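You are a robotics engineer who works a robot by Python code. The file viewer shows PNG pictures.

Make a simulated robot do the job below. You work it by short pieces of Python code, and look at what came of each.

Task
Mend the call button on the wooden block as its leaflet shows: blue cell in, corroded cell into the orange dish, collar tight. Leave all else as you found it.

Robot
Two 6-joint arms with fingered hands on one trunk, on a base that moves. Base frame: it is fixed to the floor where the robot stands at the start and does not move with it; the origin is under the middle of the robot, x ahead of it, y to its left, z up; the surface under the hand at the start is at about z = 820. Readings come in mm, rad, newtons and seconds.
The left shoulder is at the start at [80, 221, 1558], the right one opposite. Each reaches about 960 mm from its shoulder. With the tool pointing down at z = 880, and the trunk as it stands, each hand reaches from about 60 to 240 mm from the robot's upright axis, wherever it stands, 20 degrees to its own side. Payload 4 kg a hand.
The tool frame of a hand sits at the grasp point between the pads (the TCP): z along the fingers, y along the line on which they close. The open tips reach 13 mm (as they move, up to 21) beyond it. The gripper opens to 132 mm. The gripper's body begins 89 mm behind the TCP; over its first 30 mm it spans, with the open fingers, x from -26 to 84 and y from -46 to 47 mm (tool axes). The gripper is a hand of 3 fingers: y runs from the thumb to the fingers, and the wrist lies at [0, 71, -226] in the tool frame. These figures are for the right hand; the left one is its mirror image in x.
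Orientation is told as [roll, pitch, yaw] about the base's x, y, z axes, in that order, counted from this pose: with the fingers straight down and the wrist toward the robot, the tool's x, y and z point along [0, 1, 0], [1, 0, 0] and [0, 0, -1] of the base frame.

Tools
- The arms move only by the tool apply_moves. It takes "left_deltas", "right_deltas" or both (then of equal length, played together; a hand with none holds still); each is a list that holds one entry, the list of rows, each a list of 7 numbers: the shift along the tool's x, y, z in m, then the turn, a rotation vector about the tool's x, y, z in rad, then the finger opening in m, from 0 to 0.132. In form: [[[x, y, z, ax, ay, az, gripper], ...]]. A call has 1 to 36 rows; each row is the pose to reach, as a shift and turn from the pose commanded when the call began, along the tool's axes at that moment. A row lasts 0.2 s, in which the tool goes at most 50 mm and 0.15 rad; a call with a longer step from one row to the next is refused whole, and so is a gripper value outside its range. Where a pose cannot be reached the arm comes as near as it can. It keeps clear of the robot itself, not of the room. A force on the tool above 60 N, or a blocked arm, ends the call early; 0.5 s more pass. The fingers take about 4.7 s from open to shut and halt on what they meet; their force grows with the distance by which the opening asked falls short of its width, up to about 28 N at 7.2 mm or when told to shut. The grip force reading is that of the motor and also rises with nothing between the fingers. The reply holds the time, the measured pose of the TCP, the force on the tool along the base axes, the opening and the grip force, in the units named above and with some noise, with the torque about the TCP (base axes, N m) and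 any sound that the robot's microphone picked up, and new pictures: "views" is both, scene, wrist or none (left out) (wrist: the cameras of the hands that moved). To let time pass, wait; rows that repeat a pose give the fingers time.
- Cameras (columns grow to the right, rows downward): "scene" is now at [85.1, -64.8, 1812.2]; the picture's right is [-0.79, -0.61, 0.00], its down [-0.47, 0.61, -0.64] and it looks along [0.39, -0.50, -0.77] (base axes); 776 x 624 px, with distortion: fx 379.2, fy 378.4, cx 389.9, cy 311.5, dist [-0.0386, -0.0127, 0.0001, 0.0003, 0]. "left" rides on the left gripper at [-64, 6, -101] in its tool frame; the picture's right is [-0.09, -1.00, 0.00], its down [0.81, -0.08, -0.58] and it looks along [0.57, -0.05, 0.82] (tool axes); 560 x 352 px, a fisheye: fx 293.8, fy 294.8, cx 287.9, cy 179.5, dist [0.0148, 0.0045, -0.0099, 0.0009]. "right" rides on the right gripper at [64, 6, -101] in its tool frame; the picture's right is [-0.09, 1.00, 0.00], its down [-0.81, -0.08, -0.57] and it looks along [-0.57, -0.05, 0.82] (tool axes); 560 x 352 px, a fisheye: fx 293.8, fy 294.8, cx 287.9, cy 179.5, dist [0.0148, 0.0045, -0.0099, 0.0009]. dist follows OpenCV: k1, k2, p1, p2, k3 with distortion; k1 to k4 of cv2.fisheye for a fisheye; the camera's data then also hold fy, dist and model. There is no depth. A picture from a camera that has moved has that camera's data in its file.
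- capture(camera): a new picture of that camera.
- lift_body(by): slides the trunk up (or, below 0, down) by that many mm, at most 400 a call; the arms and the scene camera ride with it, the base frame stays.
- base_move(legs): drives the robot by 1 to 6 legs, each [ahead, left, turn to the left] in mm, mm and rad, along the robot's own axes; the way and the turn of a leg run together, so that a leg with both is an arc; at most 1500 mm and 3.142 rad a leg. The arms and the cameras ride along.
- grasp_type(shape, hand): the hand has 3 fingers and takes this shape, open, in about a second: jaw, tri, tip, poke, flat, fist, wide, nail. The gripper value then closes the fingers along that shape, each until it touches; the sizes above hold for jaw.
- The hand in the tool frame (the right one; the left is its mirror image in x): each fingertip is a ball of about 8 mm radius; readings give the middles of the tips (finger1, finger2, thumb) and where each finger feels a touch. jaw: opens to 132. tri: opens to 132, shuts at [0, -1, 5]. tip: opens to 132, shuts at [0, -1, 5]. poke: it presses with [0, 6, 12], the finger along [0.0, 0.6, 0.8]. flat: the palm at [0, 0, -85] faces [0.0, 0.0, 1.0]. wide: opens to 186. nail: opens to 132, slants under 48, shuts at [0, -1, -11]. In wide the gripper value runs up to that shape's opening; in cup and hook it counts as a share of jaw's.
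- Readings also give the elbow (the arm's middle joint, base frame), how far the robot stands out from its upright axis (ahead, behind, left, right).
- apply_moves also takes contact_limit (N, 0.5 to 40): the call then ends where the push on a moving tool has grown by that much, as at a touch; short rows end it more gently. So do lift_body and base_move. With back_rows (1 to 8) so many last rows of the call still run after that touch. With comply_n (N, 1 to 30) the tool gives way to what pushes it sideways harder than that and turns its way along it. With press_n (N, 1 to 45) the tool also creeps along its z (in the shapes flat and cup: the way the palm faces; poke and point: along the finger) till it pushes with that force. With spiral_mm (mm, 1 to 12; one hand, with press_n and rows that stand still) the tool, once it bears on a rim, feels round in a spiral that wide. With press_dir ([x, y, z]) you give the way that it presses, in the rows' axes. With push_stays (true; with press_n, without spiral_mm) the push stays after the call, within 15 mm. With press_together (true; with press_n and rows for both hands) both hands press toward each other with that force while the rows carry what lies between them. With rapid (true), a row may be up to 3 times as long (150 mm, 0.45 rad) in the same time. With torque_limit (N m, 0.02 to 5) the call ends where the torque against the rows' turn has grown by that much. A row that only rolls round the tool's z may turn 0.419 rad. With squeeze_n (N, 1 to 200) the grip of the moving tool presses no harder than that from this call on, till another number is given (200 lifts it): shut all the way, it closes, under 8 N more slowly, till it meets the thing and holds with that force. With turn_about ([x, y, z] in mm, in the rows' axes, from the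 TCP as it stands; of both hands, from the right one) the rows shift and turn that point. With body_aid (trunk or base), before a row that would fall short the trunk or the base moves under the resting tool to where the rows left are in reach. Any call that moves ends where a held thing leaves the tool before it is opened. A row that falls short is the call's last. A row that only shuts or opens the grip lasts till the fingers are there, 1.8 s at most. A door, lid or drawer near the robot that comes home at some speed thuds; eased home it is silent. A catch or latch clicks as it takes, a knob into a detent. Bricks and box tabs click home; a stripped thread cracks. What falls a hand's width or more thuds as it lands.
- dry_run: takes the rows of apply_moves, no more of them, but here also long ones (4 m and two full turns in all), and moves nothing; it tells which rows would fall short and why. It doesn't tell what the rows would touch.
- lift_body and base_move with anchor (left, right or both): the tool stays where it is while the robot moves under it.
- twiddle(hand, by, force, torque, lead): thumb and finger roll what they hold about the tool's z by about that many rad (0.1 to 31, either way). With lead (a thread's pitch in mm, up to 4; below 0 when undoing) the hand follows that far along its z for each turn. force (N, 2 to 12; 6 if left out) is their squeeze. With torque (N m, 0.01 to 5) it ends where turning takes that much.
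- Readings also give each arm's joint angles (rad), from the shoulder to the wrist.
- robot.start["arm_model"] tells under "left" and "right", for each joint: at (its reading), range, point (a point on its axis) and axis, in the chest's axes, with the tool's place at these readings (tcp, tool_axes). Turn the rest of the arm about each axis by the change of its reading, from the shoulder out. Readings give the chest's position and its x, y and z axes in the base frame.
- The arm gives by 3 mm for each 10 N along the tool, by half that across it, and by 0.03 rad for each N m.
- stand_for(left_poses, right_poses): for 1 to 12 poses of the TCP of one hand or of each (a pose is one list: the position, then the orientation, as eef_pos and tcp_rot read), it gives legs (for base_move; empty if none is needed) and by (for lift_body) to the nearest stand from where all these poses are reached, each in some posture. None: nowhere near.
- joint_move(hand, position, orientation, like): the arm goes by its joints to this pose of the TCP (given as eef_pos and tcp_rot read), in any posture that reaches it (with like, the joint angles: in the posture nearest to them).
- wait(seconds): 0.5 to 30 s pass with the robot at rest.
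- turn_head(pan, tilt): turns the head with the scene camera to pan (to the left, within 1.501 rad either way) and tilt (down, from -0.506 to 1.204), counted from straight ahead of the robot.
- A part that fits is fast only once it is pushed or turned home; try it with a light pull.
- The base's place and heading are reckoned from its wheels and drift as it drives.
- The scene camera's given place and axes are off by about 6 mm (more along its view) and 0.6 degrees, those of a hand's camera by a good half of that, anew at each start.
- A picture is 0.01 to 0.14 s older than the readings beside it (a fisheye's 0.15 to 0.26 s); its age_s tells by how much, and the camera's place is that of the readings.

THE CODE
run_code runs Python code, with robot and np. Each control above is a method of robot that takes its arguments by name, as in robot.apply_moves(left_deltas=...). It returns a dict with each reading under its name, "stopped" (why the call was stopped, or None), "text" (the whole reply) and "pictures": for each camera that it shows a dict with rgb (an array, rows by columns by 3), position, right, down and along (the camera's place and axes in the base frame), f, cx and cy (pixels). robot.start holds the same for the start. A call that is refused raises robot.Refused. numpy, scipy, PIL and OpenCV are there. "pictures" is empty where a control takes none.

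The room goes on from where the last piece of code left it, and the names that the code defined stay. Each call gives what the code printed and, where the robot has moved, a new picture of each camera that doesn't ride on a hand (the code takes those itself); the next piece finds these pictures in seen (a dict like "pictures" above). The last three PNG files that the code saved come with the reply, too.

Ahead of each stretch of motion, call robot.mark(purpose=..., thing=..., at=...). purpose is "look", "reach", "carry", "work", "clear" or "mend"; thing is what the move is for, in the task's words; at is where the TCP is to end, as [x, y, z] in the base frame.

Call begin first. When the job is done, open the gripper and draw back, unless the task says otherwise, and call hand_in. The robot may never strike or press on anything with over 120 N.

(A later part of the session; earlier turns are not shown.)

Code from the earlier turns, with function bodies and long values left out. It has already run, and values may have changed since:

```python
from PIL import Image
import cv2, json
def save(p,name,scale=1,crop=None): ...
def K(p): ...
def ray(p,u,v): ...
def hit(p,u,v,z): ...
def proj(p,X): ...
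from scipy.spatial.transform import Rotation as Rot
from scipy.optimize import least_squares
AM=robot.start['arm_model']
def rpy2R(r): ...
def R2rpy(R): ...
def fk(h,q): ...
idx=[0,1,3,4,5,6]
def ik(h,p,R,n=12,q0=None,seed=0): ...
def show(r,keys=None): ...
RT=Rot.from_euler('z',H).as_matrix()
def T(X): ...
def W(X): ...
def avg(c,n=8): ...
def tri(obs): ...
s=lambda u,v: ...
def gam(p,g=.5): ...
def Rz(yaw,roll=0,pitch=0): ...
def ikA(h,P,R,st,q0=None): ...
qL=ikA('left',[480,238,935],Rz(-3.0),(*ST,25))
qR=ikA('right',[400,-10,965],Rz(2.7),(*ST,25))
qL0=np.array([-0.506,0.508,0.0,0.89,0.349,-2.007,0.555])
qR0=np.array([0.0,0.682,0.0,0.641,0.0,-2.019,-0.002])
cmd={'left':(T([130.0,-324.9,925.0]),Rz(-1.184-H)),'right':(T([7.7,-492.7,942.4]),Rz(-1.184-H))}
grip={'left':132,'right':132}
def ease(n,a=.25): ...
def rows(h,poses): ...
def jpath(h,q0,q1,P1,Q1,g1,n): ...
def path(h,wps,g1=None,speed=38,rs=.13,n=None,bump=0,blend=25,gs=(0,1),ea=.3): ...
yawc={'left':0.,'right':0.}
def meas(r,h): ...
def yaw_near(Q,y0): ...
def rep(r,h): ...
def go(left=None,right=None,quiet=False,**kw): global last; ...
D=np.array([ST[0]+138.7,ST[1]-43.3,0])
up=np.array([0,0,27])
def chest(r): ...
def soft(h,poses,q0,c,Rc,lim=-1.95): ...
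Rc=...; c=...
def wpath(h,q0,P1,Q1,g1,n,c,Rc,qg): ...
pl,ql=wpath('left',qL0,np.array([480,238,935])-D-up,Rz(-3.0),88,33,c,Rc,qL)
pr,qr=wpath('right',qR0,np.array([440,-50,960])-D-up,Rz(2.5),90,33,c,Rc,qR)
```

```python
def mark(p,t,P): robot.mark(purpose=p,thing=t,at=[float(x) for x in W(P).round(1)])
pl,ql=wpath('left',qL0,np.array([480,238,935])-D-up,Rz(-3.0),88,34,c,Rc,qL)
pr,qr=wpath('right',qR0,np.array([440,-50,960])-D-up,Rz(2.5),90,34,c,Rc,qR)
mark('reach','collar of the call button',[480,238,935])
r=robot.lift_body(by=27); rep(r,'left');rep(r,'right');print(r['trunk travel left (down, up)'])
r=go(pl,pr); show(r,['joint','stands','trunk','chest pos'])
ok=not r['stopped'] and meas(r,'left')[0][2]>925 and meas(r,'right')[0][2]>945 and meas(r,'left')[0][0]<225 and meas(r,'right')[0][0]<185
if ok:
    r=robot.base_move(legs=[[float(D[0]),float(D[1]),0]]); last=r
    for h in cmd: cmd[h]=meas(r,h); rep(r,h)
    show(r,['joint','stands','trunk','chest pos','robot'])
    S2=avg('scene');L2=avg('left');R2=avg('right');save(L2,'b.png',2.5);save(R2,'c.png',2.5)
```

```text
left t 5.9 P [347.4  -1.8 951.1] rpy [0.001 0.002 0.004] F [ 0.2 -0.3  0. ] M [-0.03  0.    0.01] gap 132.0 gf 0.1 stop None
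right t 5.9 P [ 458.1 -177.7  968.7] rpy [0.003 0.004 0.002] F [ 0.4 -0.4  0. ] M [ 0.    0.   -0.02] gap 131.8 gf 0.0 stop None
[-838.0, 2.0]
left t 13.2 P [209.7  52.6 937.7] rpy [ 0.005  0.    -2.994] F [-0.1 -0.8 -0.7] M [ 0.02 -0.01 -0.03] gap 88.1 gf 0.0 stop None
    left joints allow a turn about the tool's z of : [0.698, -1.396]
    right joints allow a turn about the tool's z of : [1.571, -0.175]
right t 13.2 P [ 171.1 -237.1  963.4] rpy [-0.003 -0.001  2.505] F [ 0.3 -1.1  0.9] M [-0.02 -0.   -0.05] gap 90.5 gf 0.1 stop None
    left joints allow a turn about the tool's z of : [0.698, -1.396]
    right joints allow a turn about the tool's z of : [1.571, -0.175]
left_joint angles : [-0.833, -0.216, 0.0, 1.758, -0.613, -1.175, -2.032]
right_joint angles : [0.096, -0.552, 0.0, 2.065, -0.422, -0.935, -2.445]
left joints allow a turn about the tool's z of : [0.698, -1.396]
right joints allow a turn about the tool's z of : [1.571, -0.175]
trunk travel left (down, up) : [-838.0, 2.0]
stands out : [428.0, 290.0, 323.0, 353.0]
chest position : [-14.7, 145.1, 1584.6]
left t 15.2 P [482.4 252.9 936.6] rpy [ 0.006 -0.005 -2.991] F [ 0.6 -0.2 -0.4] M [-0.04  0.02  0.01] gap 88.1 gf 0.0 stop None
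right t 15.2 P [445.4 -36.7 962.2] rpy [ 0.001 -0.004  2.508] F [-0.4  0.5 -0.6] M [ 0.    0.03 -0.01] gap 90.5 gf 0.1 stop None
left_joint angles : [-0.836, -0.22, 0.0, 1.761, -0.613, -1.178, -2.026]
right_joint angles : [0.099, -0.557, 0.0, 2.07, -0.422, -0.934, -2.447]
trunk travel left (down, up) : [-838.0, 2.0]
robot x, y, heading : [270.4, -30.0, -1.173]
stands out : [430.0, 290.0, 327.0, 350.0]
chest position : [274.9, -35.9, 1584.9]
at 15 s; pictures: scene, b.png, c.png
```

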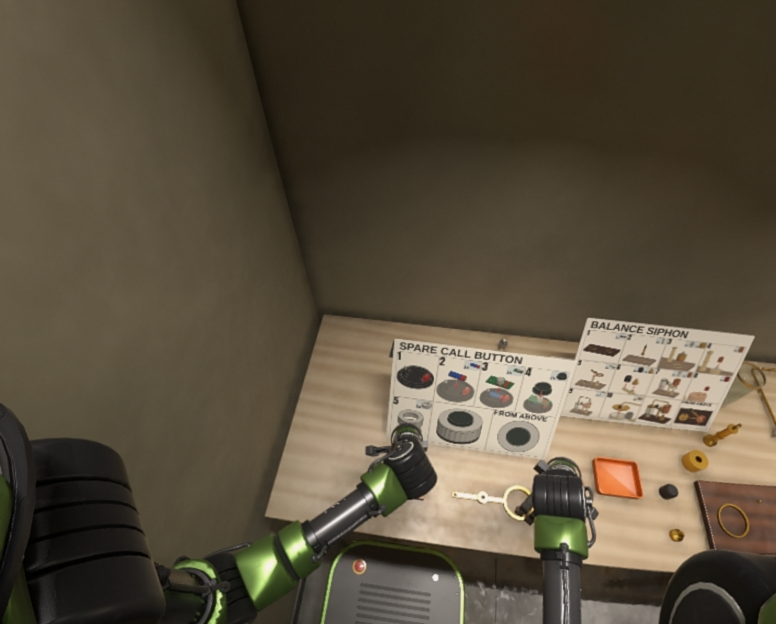

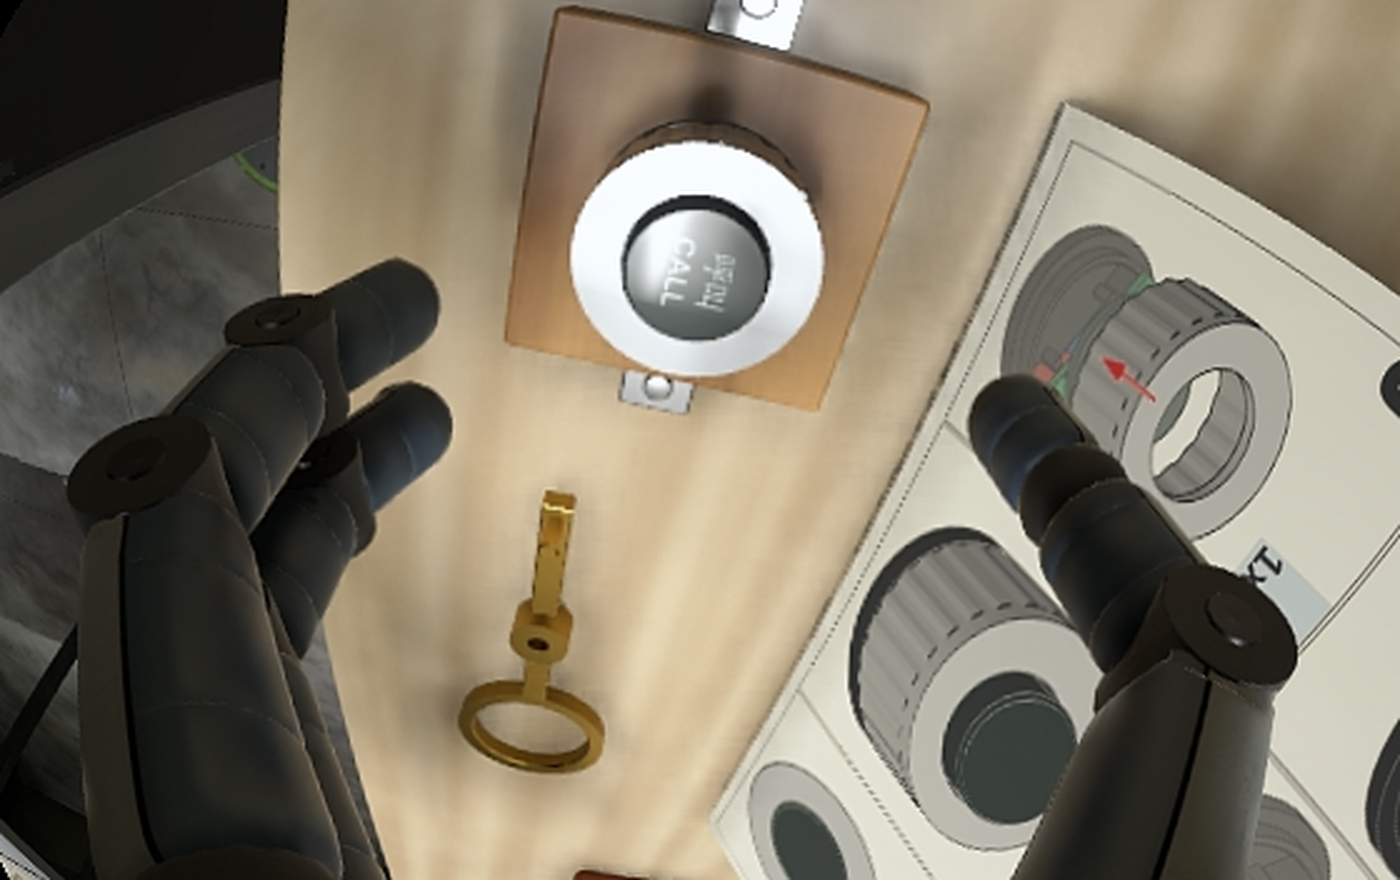

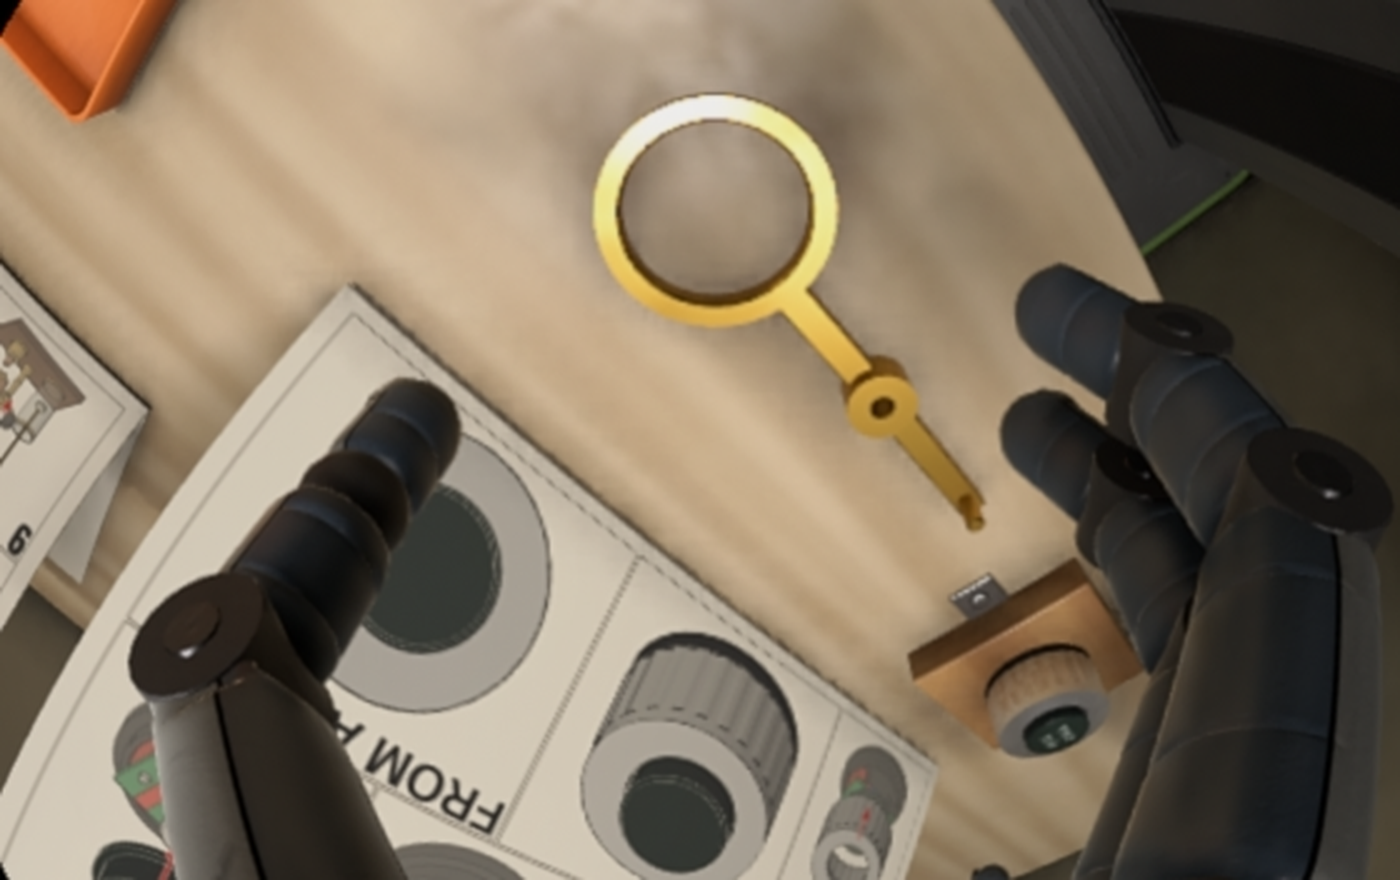

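```python
from PIL import ImageDraw
from scipy.ndimage import map_coordinates, gaussian_filter1d
def projT(p,X): return proj(p,np.atleast_2d(X)@RT.T)
def ortho(p,cen,z,half=45,sc=10,g=1,grid=10):
    n=int(2*half*sc); jj,ii=np.meshgrid(np.arange(n),np.arange(n))
    X=cen[0]+half-(ii+.5)/sc; Y=cen[1]+half-(jj+.5)/sc
    uv=projT(p,np.c_[X.ravel(),Y.ravel(),np.full(n*n,z)]).reshape(n,n,2).astype(np.float32)
    im=Image.fromarray(cv2.remap(gam(p,g)['rgb'],uv[...,0],uv[...,1],cv2.INTER_CUBIC)); d=ImageDraw.Draw(im)
    xs=np.arange(np.ceil((cen[0]-half)/grid)*grid,cen[0]+half,grid);ys=np.arange(np.ceil((cen[1]-half)/grid)*grid,cen[1]+half,grid)
    for x in xs:
        i=(cen[0]+half-x)*sc; d.text((2,i-5),str(int(x)),fill=(0,255,255))
        for y in ys:
            j=(cen[1]+half-y)*sc; d.line([j-3,i,j+3,i],fill=(0,255,255));d.line([j,i-3,j,i+3],fill=(0,255,255))
    for y in ys: d.text(((cen[1]+half-y)*sc-8,2),str(int(y)),fill=(0,255,255))
    return im
def circ(p,cen,z,r,dr=4,sign=-1,angs=None,ch=None):
    im=p['rgb'].astype(float); im=im.mean(2) if ch is None else im@np.array(ch)
    angs=np.linspace(0,2*np.pi,72,endpoint=False) if angs is None else angs; cen=np.array(cen[:2],float)
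    for it in range(3):
        pts=[];rr=np.linspace(r-dr,r+dr,81)
        for a in angs:
            uv=projT(p,np.c_[cen[0]+rr*np.cos(a),cen[1]+rr*np.sin(a),np.full(81,z)])
            gr=gaussian_filter1d(map_coordinates(im,[uv[:,1],uv[:,0]],order=1),4,order=1,mode='nearest'); k=np.argmax(gr*sign if sign else abs(gr))
            pts.append(cen+rr[k]*np.array([np.cos(a),np.sin(a)]))
        pts=np.array(pts); s=least_squares(lambda x:np.hypot(*(pts-x[:2]).T)-x[2],[*cen,r],loss='cauchy',f_scale=.3)
        cen,r=s.x[:2],s.x[2]; dr=max(dr*.6,1.5)
    return cen.round(2),round(r,2),round(float(np.median(abs(s.fun))),2),projT(p,np.c_[pts,np.full(len(pts),z)])[abs(s.fun)<.6]
print(tri([(L2,696/2.5-.3,262/2.5-.3),(R2,1054/2.5-.3,720/2.5-.3)]))
for n,a,b in [('FR',(505,342),(1090,582)),('BR',(819,410),(912,678)),('BL',(929,105),(997,750)),('FL',(556,12),(1143,672)),('screw',(657,387),(979,600)),('hub',(538,645),(883,407)),('leafBL',(1065,100),(940,765)),('leafBR',(712,822),(350,284))]:
    print(n,tri([(L2,a[0]/2.5-.3,a[1]/2.5-.3),(R2,b[0]/2.5-.3,b[1]/2.5-.3)]))
for z in (866,870,874,878):
    c0=T(hit(L2,696/2.5,262/2.5,z));print(z,circ(L2,c0,z,29)[:3])
print(last['left_fingertips'],last['right_fingertips'])
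tips2={'left':(L2,meas(last,'left'),last['left_fingertips']),'right':(R2,meas(last,'right'),last['right_fingertips'])}
def drawtips(p,pose,tips,sc=3):
    im=Image.fromarray(gam(p,.6)['rgb']).resize((560*sc,352*sc),Image.LANCZOS);d=ImageDraw.Draw(im);o=T(p['position'])
    for t in tips:
        X=pose[0]+pose[1]@np.array(t);v=X-o;v/=np.linalg.norm(v);a=np.cross(v,[0,0,1]);a/=np.linalg.norm(a);b=np.cross(v,a)
        uv=(projT(p,[X+8*(a*np.cos(w)+b*np.sin(w)) for w in np.linspace(0,6.29,40)])+.5)*sc
        d.line([tuple(x) for x in uv],fill=(255,0,0))
    return im
drawtips(*tips2['left']).save('a.png');drawtips(*tips2['right']).save('b.png');save(S2,'c.png',8,(380,325,580,465))
```

```text
(array([475.778, 252.997, 870.667]), [0.6, 0.6])
FR (array([425.478, 203.738, 841.503]), [1.0, 1.0])
BR (array([526.636, 202.553, 840.05 ]), [0.6, 0.6])
BL (array([525.493, 302.553, 843.384]), [0.7, 0.7])
FL (array([427.108, 302.37 , 843.139]), [0.2, 0.2])
screw (array([476.042, 190.047, 826.77 ]), [0.0, 0.0])
hub (array([449.092,  58.319, 838.156]), [0.0, 0.0])
leafBL (array([569.949, 317.548, 826.767]), [0.6, 0.6])
leafBR (array([ 565.605, -108.112,  826.974]), [1.1, 1.1])
866 (array([476.87, 250.04]), np.float64(31.46), 0.11)
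870 (array([476.66, 251.58]), np.float64(30.73), 0.11)
874 (array([476.44, 253.13]), np.float64(29.99), 0.11)
878 (array([476.22, 254.67]), np.float64(29.25), 0.08)
[[-12.9, 52.0, 4.9], [11.7, 52.0, 5.1], [-0.4, -53.3, 5.2]] [[12.2, 53.7, 4.8], [-11.8, 53.7, 4.9], [0.2, -54.1, 4.6]]
at 15 s; pictures: a.png, b.png, c.png
```

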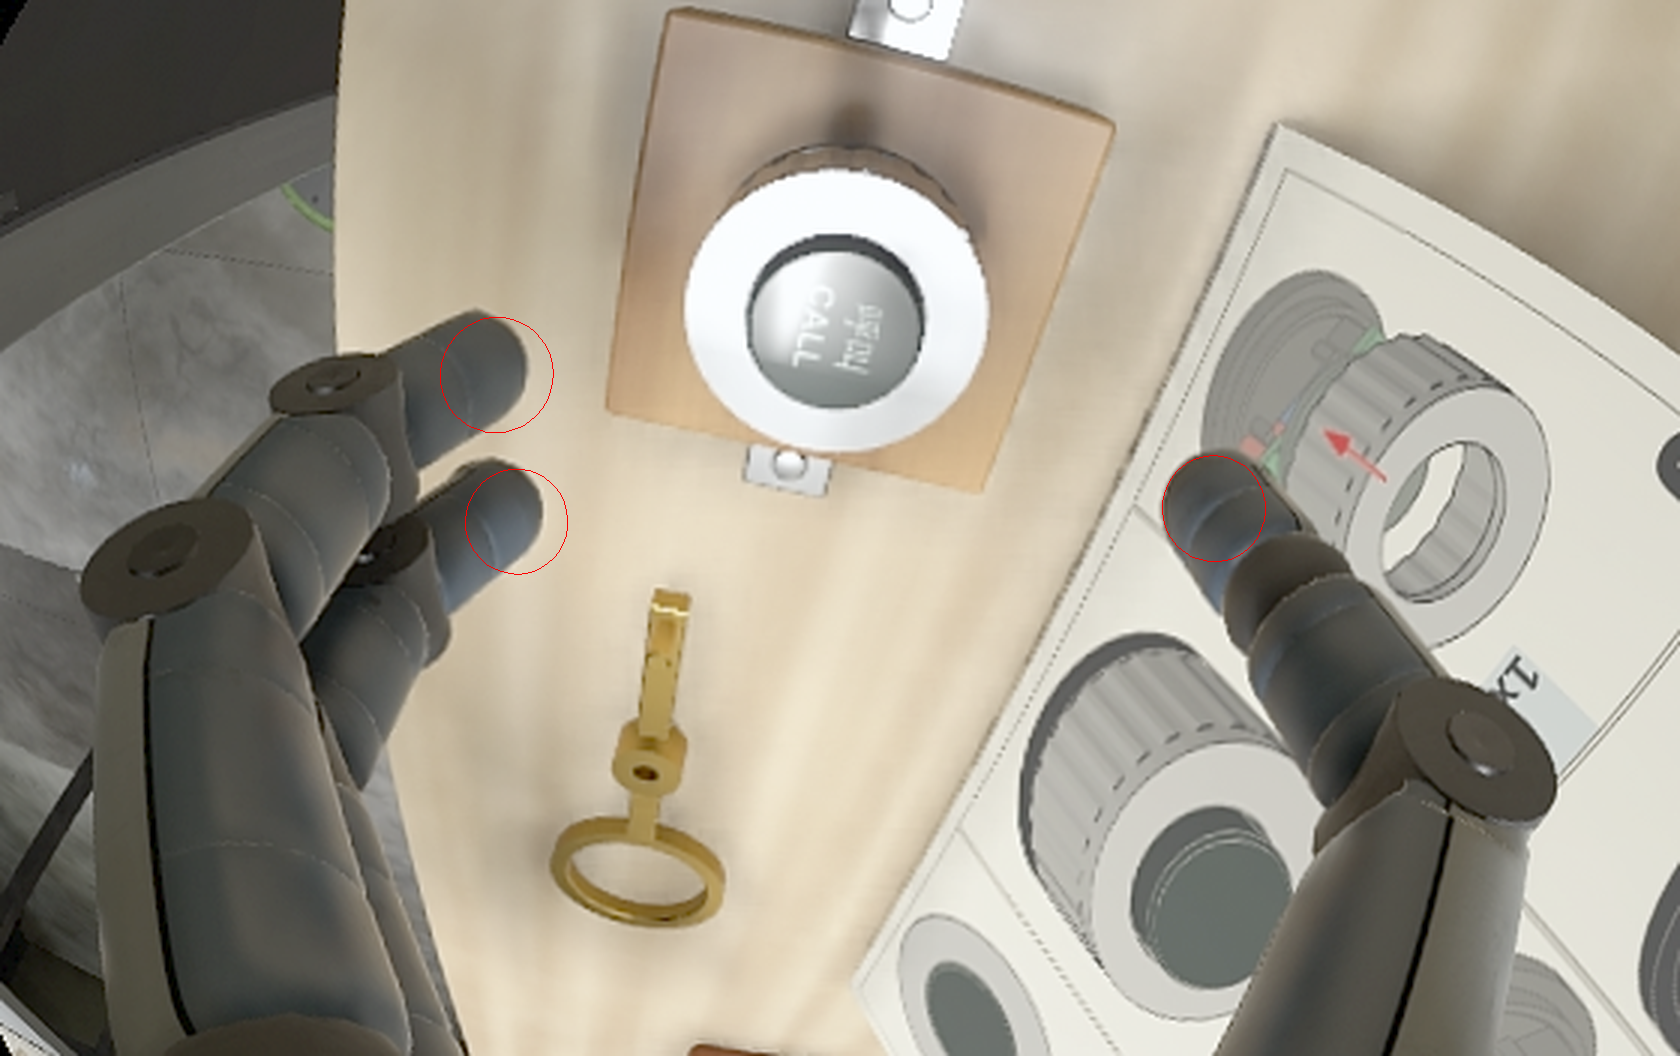

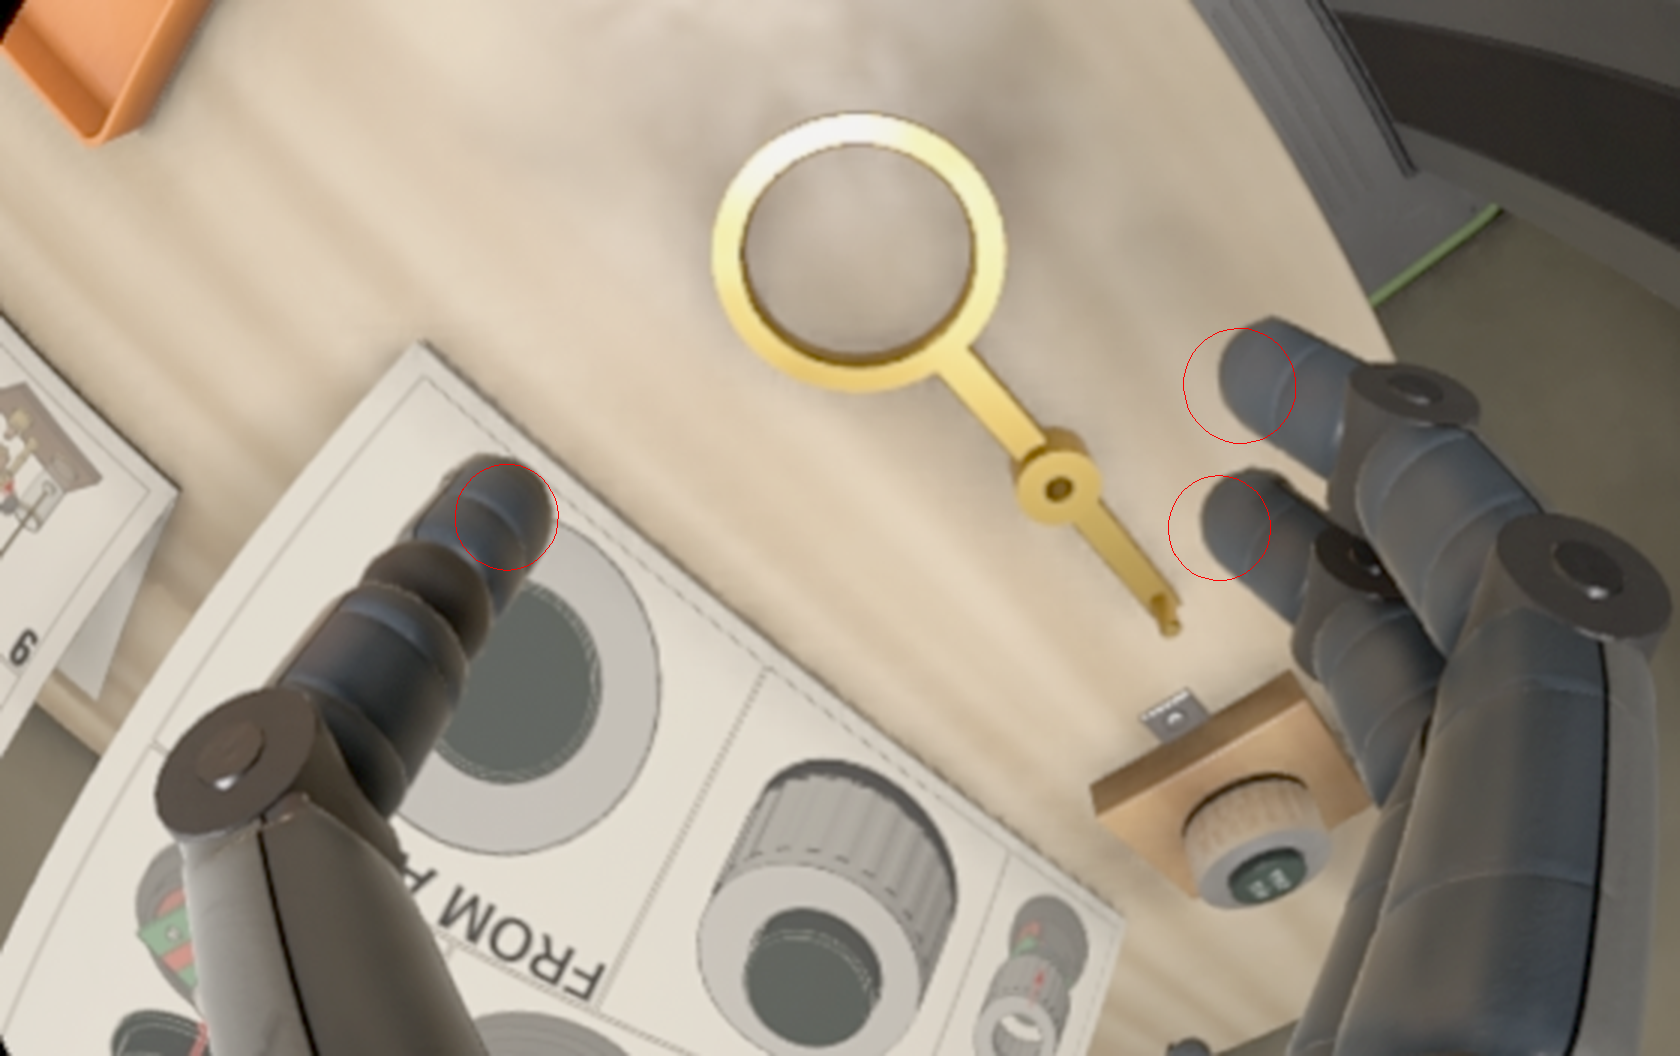

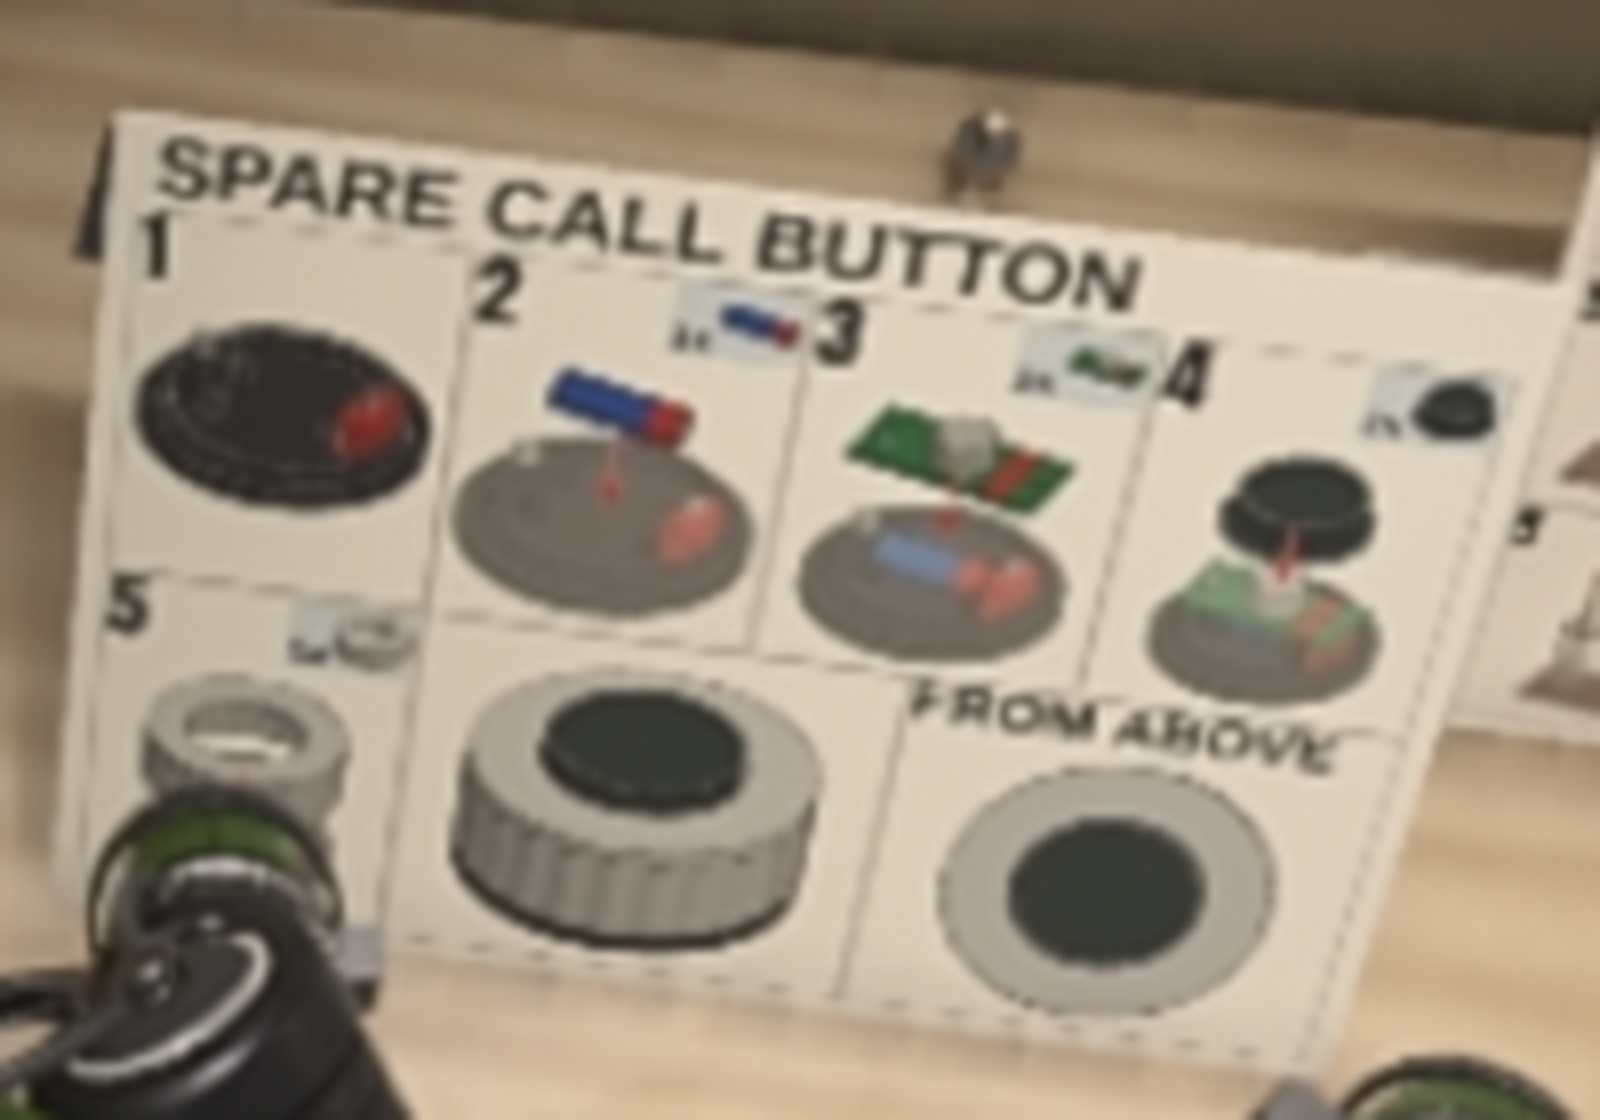

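```python
def hold(h,g,n=1): return [(cmd[h][0],cmd[h][1],g)]*n
shots={}
def shot(name,h='left',n=6):
    p=avg(h,n); p['pose']=meas(last,h); p['tips']=last[h+'_fingertips']; p['hand']=h; shots[name]=p; return p
L2['pose']=tips2['left'][1];L2['tips']=tips2['left'][2];L2['hand']='left';shots['hover0']=L2
C=np.array([477.,252.5])
mark('reach','collar',[*C,864])
r=go(path('left',[([*C,864],-3.0)],82,speed=18))
p=shot('collar0')
for z in (866,870,874):
    print(z,circ(p,C,z,30.5,sign=0)[:3])
drawtips(p,p['pose'],p['tips']).save('a.png')
```

```text
left t 16.9 P [474.6 250.6 864.8] rpy [-0.007  0.001 -3.   ] F [ 1.   0.4 -0.2] M [0.   0.03 0.03] gap 81.4 gf 0.0 stop None
    left joints allow a turn about the tool's z of : [0.698, -5.411]
866 (array([477.65, 250.22]), np.float64(29.25), 0.64)
870 (array([477.44, 250.97]), np.float64(30.23), 0.65)
874 (array([471.13, 250.84]), np.float64(29.67), 0.09)
at 17 s; pictures: scene, a.png
```

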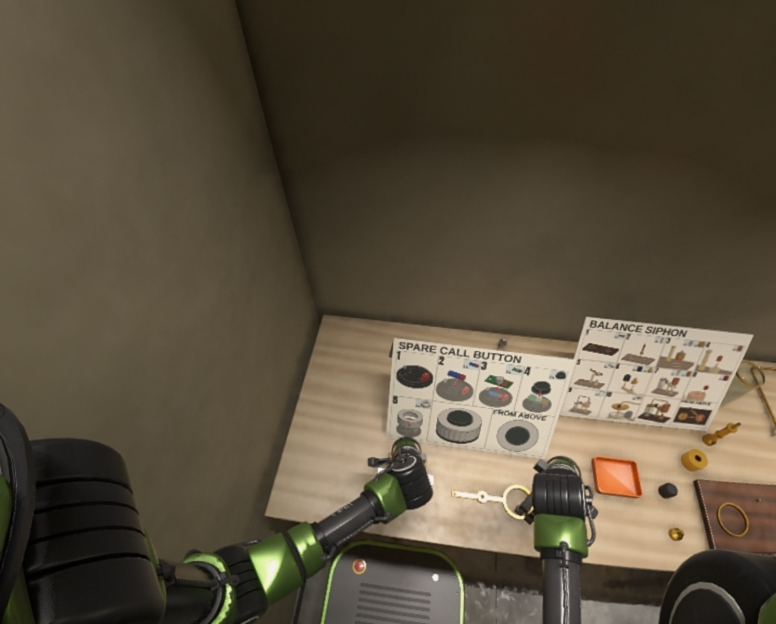

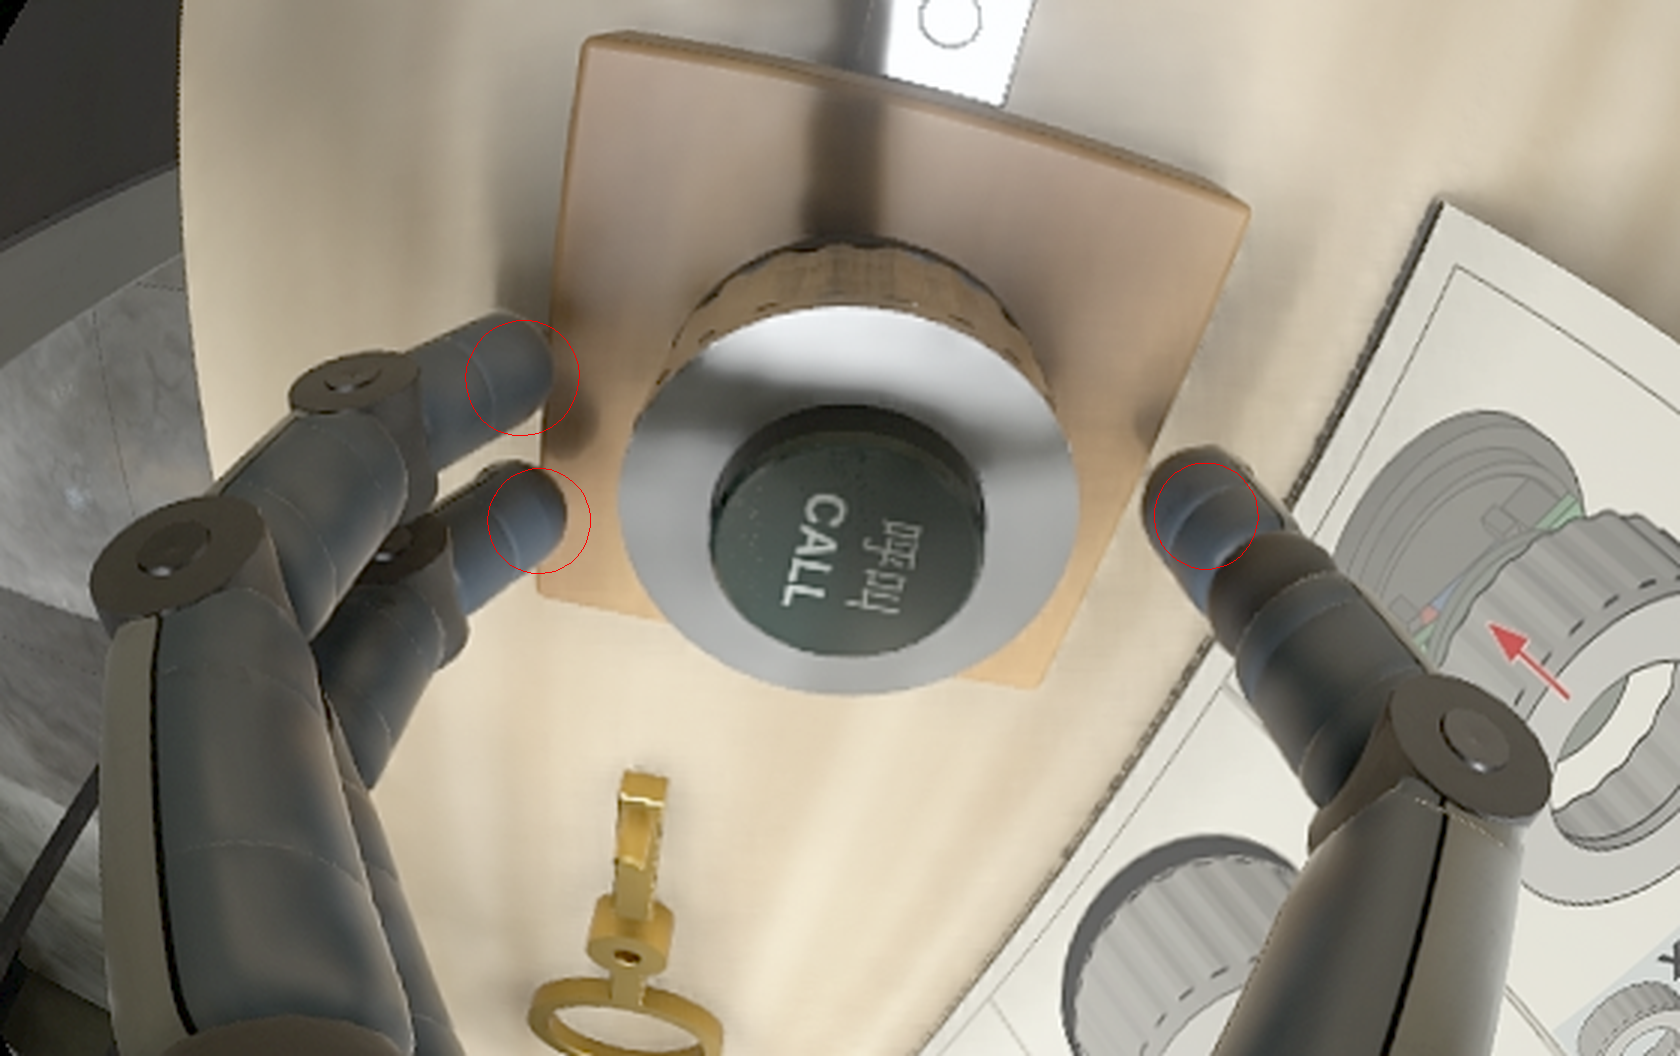

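```python
show(last,['robot','chest','trunk','right_eef','right_tcp','left_fingertips'])
for i in range(5):
    q=robot.capture(camera='left')['pictures']['left'];print(T(q['position']),T(q['along']))
S3=avg('scene');R3=avg('right')
for a,b in((S2,S3),(R2,R3)): print(T(a['position']),T(b['position']),T(a['along']),T(b['along']),T(a['right']),T(b['right']))
def track(a,b,pts,win=21):
    ga,gb=[cv2.cvtColor(x['rgb'],cv2.COLOR_RGB2GRAY) for x in(a,b)]
    return cv2.calcOpticalFlowPyrLK(ga,gb,np.array(pts,np.float32)[:,None],None,winSize=(win,win))[0][:,0]
for a,b,pts in((S2,S3,[(483,497),(668,491),(520,437)]),(R2,R3,[(353,163),(140,114),(391,240)])):
    for u,v in zip(pts,track(a,b,pts)): print(u,v,T(hit(a,*u,830)),T(hit(b,*v,830)))
for z in (866,870,872,874):
    c0=T(hit(p,283,170,z));print(z,circ(p,c0,z,30.5,sign=0)[:3])
```

```text
left_fingertips : [[-12.4, 49.8, 4.6], [11.8, 50.0, 5.1], [0.5, -50.6, 3.8]]
right_eef_pos : [129.5, -425.4, 962.4]
right_tcp_rot : [-0.004, -0.003, 1.329]
trunk travel left (down, up) : [-838.0, 2.0]
robot x, y, heading : [270.4, -30.0, -1.173]
chest position : [268.0, -31.0, 1585.3]
chest axes : [[0.3856, -0.9227, -0.0005], [0.9227, 0.3856, 0.0004], [-0.0002, -0.0006, 1.0]]
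[458.525 312.414 967.1  ] [ 0.133 -0.553 -0.822]
[458.525 312.414 967.1  ] [ 0.133 -0.553 -0.822]
[458.525 312.414 967.1  ] [ 0.133 -0.553 -0.822]
[458.525 312.414 967.1  ] [ 0.133 -0.553 -0.822]
[458.525 312.414 967.1  ] [ 0.133 -0.553 -0.822]
[ 244.482  252.424 1835.5  ] [ 237.334  246.805 1835.9  ] [ 0.597  0.076 -0.799] [ 0.6    0.078 -0.796] [ 0.129 -0.992  0.002] [ 0.129 -0.992 -0.   ]
[ 402.264  -85.241 1063.1  ] [ 400.449  -87.309 1063.6  ] [ 0.378  0.431 -0.819] [ 0.379  0.435 -0.817] [-0.749  0.663  0.003] [-0.749  0.663  0.005]
(483, 497) [482.493 496.267] [460.179  48.502 830.   ] [458.412  47.059 830.   ]
(668, 491) [667.417 490.02 ] [ 523.54  -421.031  830.   ] [ 522.134 -422.26   830.   ]
(520, 437) [519.254 436.307] [622.824 -51.814 830.   ] [621.363 -52.783 830.   ]
(353, 163) [354.715 159.9  ] [451.053  64.048 830.   ] [446.61   62.191 830.   ]
(140, 114) [140.294 110.509] [ 562.565 -107.031  830.   ] [ 558.426 -109.782  830.   ]
(391, 240) [392.5   237.683] [475.608 186.486 830.   ] [471.343 185.458 830.   ]
866 (array([472.22, 245.55]), np.float64(32.22), 0.09)
870 (array([471.68, 248.2 ]), np.float64(30.95), 0.09)
872 (array([471.41, 249.52]), np.float64(30.31), 0.09)
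874 (array([471.13, 250.84]), np.float64(29.68), 0.08)
at 17 s; pictures: none, as the robot has not moved
```

```python
for i in range(3):
    last=robot.wait(seconds=0.5); rep(last,'left'); print(last['chest position'],T(last['right_eef_pos']))
    p=shot('collar0',n=2); print(T(p['position']),T(p['along']),p['age_s'])
    print(circ(p,[471.4,249.5],872,30.3,sign=0)[:3])
    P,Q=p['pose'];print(Q.T@(T(p['position'])-P),Q.T@T(p['along']),Q.T@T(p['right']))
```

```text
left t 17.4 P [474.6 250.7 864.6] rpy [-0.005 -0.002 -3.   ] F [ 0.2  0.8 -0.5] M [0.04 0.01 0.02] gap 81.2 gf 0.0 stop None
    left_mean force : [-0.38, 0.14, -0.15]
    right_mean force : [-0.02, -0.14, -0.28]
[268.3, -31.2, 1585.3] [442.991 -40.39  962.3  ]
[458.655 312.469 967.   ] [ 0.133 -0.553 -0.822] 0.166
(array([472.08, 248.38]), np.float64(30.81), 0.07)
[ -63.935    7.308 -102.067] [ 0.571 -0.056  0.819] [-0.094 -0.996 -0.002]
left t 17.9 P [474.6 250.8 864.7] rpy [-0.007 -0.001 -2.999] F [ 0.1 -0.1  0.6] M [ 0.01 -0.    0.01] gap 81.2 gf 0.0 stop None
    left_mean force : [0.18, -0.02, -0.52]
    right_mean force : [0.03, 0.2, -0.04]
[268.2, -31.1, 1585.3] [442.991 -40.39  962.4  ]
[458.562 312.507 967.   ] [ 0.133 -0.553 -0.822] 0.177
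(array([472.1 , 248.42]), np.float64(30.79), 0.07)
[ -64.059    7.193 -101.847] [ 0.572 -0.054  0.818] [-0.093 -0.996 -0.001]
left t 18.4 P [474.6 250.8 864.7] rpy [-0.007 -0.001 -2.999] F [0.5 0.1 0.1] M [-0.03 -0.03  0.  ] gap 81.2 gf 0.0 stop None
    left_mean force : [0.05, 0.29, 0.03]
    right_mean force : [0.03, 0.16, 0.32]
[268.2, -31.1, 1585.3] [442.991 -40.39  962.4  ]
[458.562 312.507 967.   ] [ 0.133 -0.553 -0.822] 0.188
(array([472.07, 248.41]), np.float64(30.8), 0.07)
[ -64.059    7.193 -101.847] [ 0.572 -0.054  0.818] [-0.093 -0.996 -0.001]
at 18 s; pictures: scene
```

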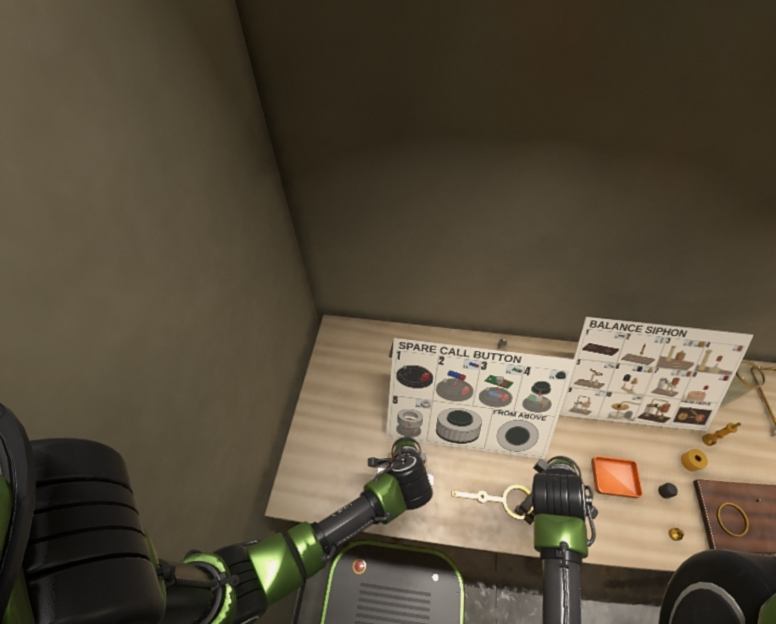

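```python
cmd['left']=(np.array([474.6,250.8,864.7]),Rz(-2.999,-.0065,-.001)); cmd['right']=(meas(last,'right')[0],Rz(2.512))
yawc['right']=2.512
C=np.array([473.,250.3])
mark('reach','collar',[*C,865])
r=go([(np.array([*C,865]),Rz(-3.0),70),(np.array([*C,865]),Rz(-3.0),50)])
def settle(h='left',s=.5,quiet=False):
    global last
    last=robot.wait(seconds=s)
    if not quiet:
        P,Q=meas(last,h);print('rest',h,P.round(1),R2rpy(Q).round(3),'Fm',T(last[h+'_mean force']).round(1),'M',T(last[h+'_ft_torque']).round(2),'gap',last[h+'_finger_gap'],'gf',last[h+'_finger_force'],last[h+'_fingertips'],[ (k,v) for k,v in last.items() if 'touch' in k or 'sound' in k or 'heard' in k])
    return last
settle();p=shot('collar1');print(circ(p,[471.4,250],874.5,30,sign=0)[:3]);drawtips(p,p['pose'],p['tips']).save('a.png')
print(last['text'])
```

```text
left t 19.9 P [474.8 250.7 864.4] rpy [ 0.003 -0.001 -2.998] F [ 1.3  0.1 -0.2] M [-0.    0.04  0.04] gap 52.1 gf 9.1 stop None
    left_touch : [[-8.6, 27.5, 4.9], [9.2, 28.0, 5.3], [2.0, -29.1, 3.8]]
    left joints allow a turn about the tool's z of : [0.698, -5.411]
rest left [474.6 250.6 864.3] [ 0.003 -0.001 -2.998] Fm [2.  1.2 0.3] M [0.02 0.04 0.  ] gap 52.6 gf 10.0 [[-11.2, 32.2, 5.3], [11.4, 34.0, 5.4], [0.0, -35.7, 4.8]] [('left_touch', [[-7.4, 26.6, 5.6], [9.8, 28.0, 4.4], [0.3, -29.8, 3.8]])]
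(array([471.88, 249.58]), np.float64(29.99), 0.07)
t: 20.4
left_eef_pos: [411.1, -345.0, 864.3]
left_tcp_rot: [0.003, -0.001, 2.101]
left_wrist_force: [1.9, -0.5, 0.5]
left_mean force: [1.85, -1.42, 0.29]
left_ft_torque: [0.04, 0.0, 0.0]
left_finger_gap: 52.6
left_finger_force: 10.0
left_shape: jaw
left_fingertips: [[-11.2, 32.2, 5.3], [11.4, 34.0, 5.4], [0.0, -35.7, 4.8]]
left_touch: [[-7.4, 26.6, 5.6], [9.8, 28.0, 4.4], [0.3, -29.8, 3.8]]
left_joint angles: [-0.848, -0.18, 0.0, 1.508, -0.681, -1.011, -1.88]
left_elbow: [516.9, 6.8, 1206.3]
right_eef_pos: [129.9, -425.6, 962.3]
right_tcp_rot: [-0.002, -0.003, 1.329]
right_wrist_force: [0.0, 0.0, -0.4]
right_mean force: [0.28, 0.31, 0.09]
right_ft_torque: [-0.03, -0.01, 0.01]
right_finger_gap: 90.5
right_finger_force: 0.0
right_shape: jaw
right_fingertips: [[12.2, 53.7, 4.8], [-11.8, 53.7, 4.9], [0.2, -54.1, 4.6]]
right_joint angles: [0.098, -0.552, 0.0, 2.066, -0.421, -0.937, -2.447]
right_elbow: [47.9, -33.2, 1245.7]
trunk travel left (down, up): [-838.0, 2.0]
robot x, y, heading: [270.4, -30.0, -1.173]
stands out: [418.0, 290.0, 322.0, 353.0]
chest position: [268.4, -31.3, 1585.8]
chest axes: [[0.3856, -0.9227, -0.0008], [0.9227, 0.3856, 0.0002], [0.0002, -0.0008, 1.0]]
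head pan, tilt: [0.12, 0.922]
at 20 s; pictures: scene, a.png
```

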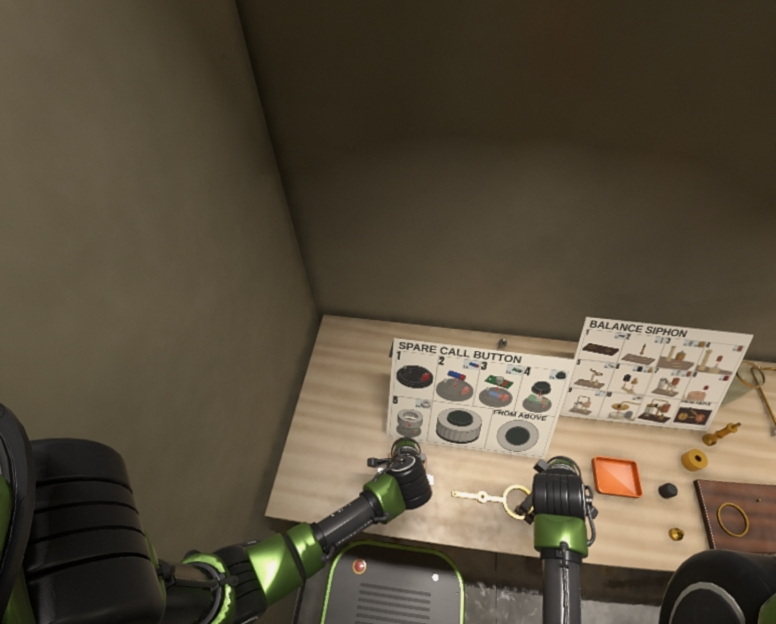

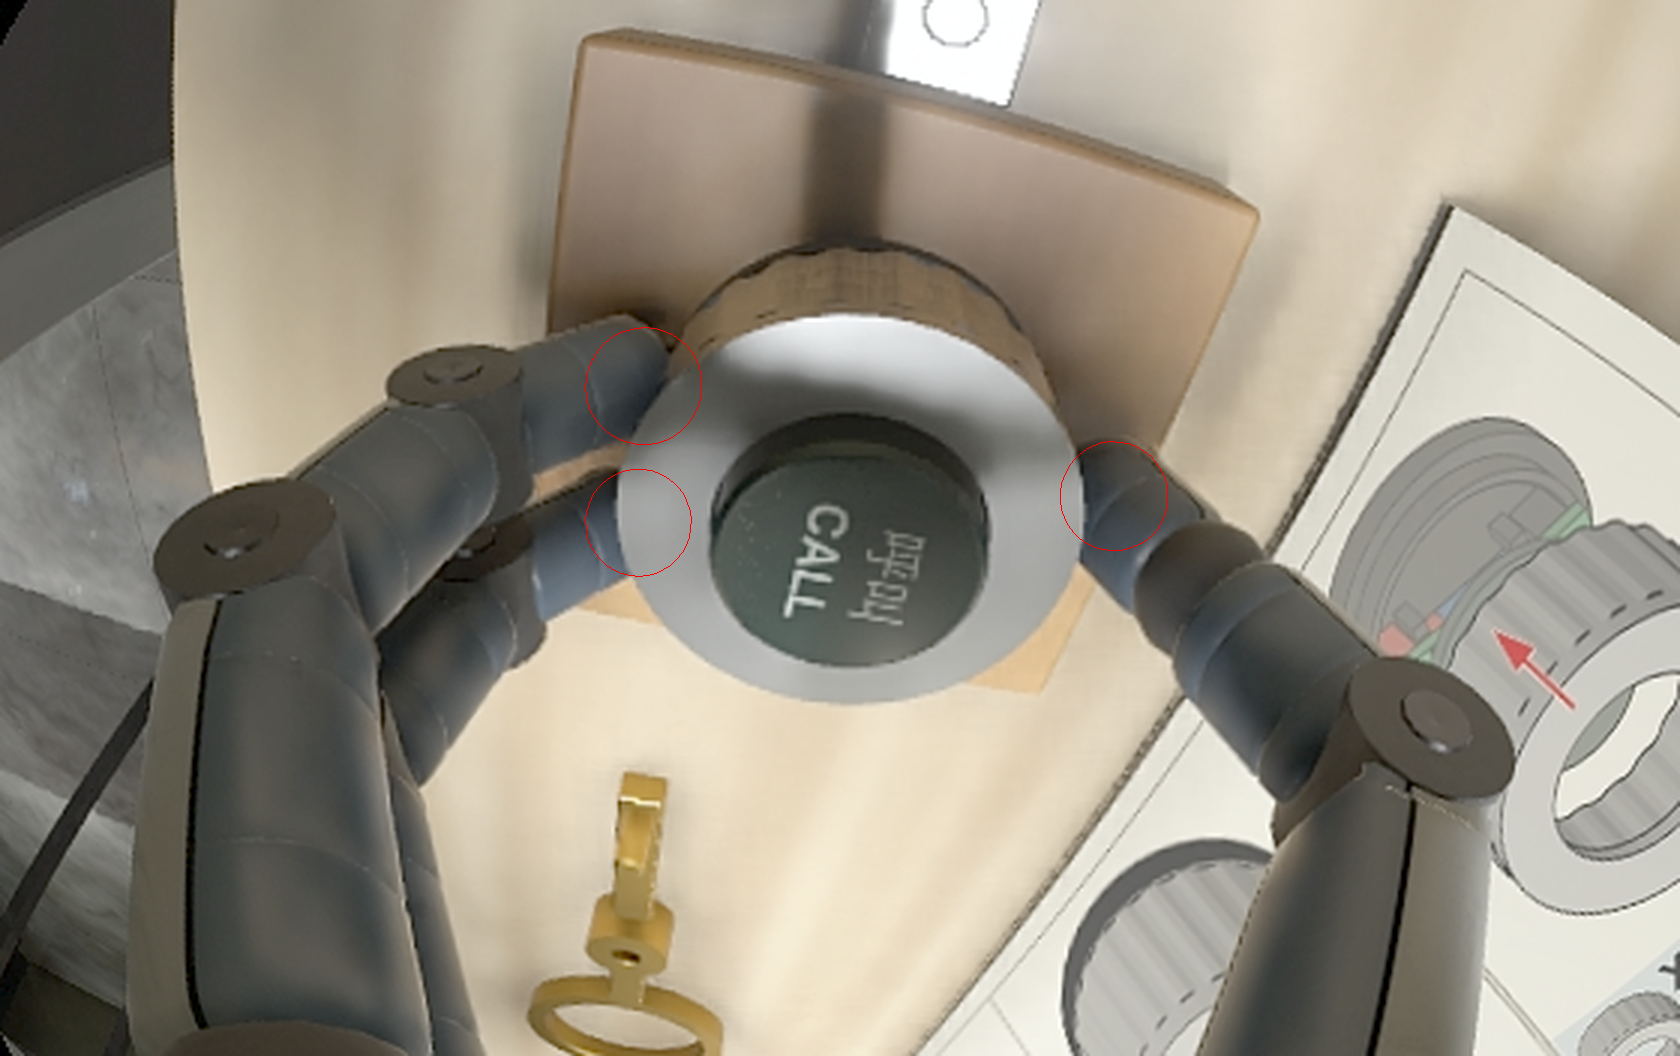

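```python
C=np.array([474.3,249.8])
mark('work','collar',[*C,866])
pp=[(np.array([*C,865]),Rz(-3.0),44)]
for s in ease(13,.2): pp.append((np.array([*C,865+.6*s]),Rz(-3.0+1.45*s),44))
r=go(pp,torque_limit=1.5)
settle();p=shot('collar2');print(circ(p,[474,250],875,30,dr=5,sign=0)[:3]);drawtips(p,p['pose'],p['tips']).save('a.png')
```

```text
left t 23.9 P [472.5 248.  864. ] rpy [-0.    -0.006 -1.556] F [-7.2 -3.   0.1] M [-0.14  0.03 -0.03] gap 51.0 gf 27.8 stop None
    left_touch : [[-9.1, 27.5, 5.3], [10.8, 29.2, 5.7], [0.7, -29.2, 3.9]]
    left joints allow a turn about the tool's z of : [2.094, -3.84]
rest left [472.5 248.  864. ] [-0.004 -0.008 -1.554] Fm [-7.6 -3.3 -0. ] M [-0.14  0.05 -0.06] gap 51.0 gf 27.7 [[-11.2, 32.2, 5.3], [11.4, 34.0, 5.4], [-0.4, -33.4, 2.4]] [('left_touch', [[-9.3, 27.7, 5.5], [9.6, 29.4, 5.2], [1.2, -28.7, 3.5]])]
(array([472.05, 245.4 ]), np.float64(30.08), 0.11)
at 24 s; pictures: scene, a.png
```

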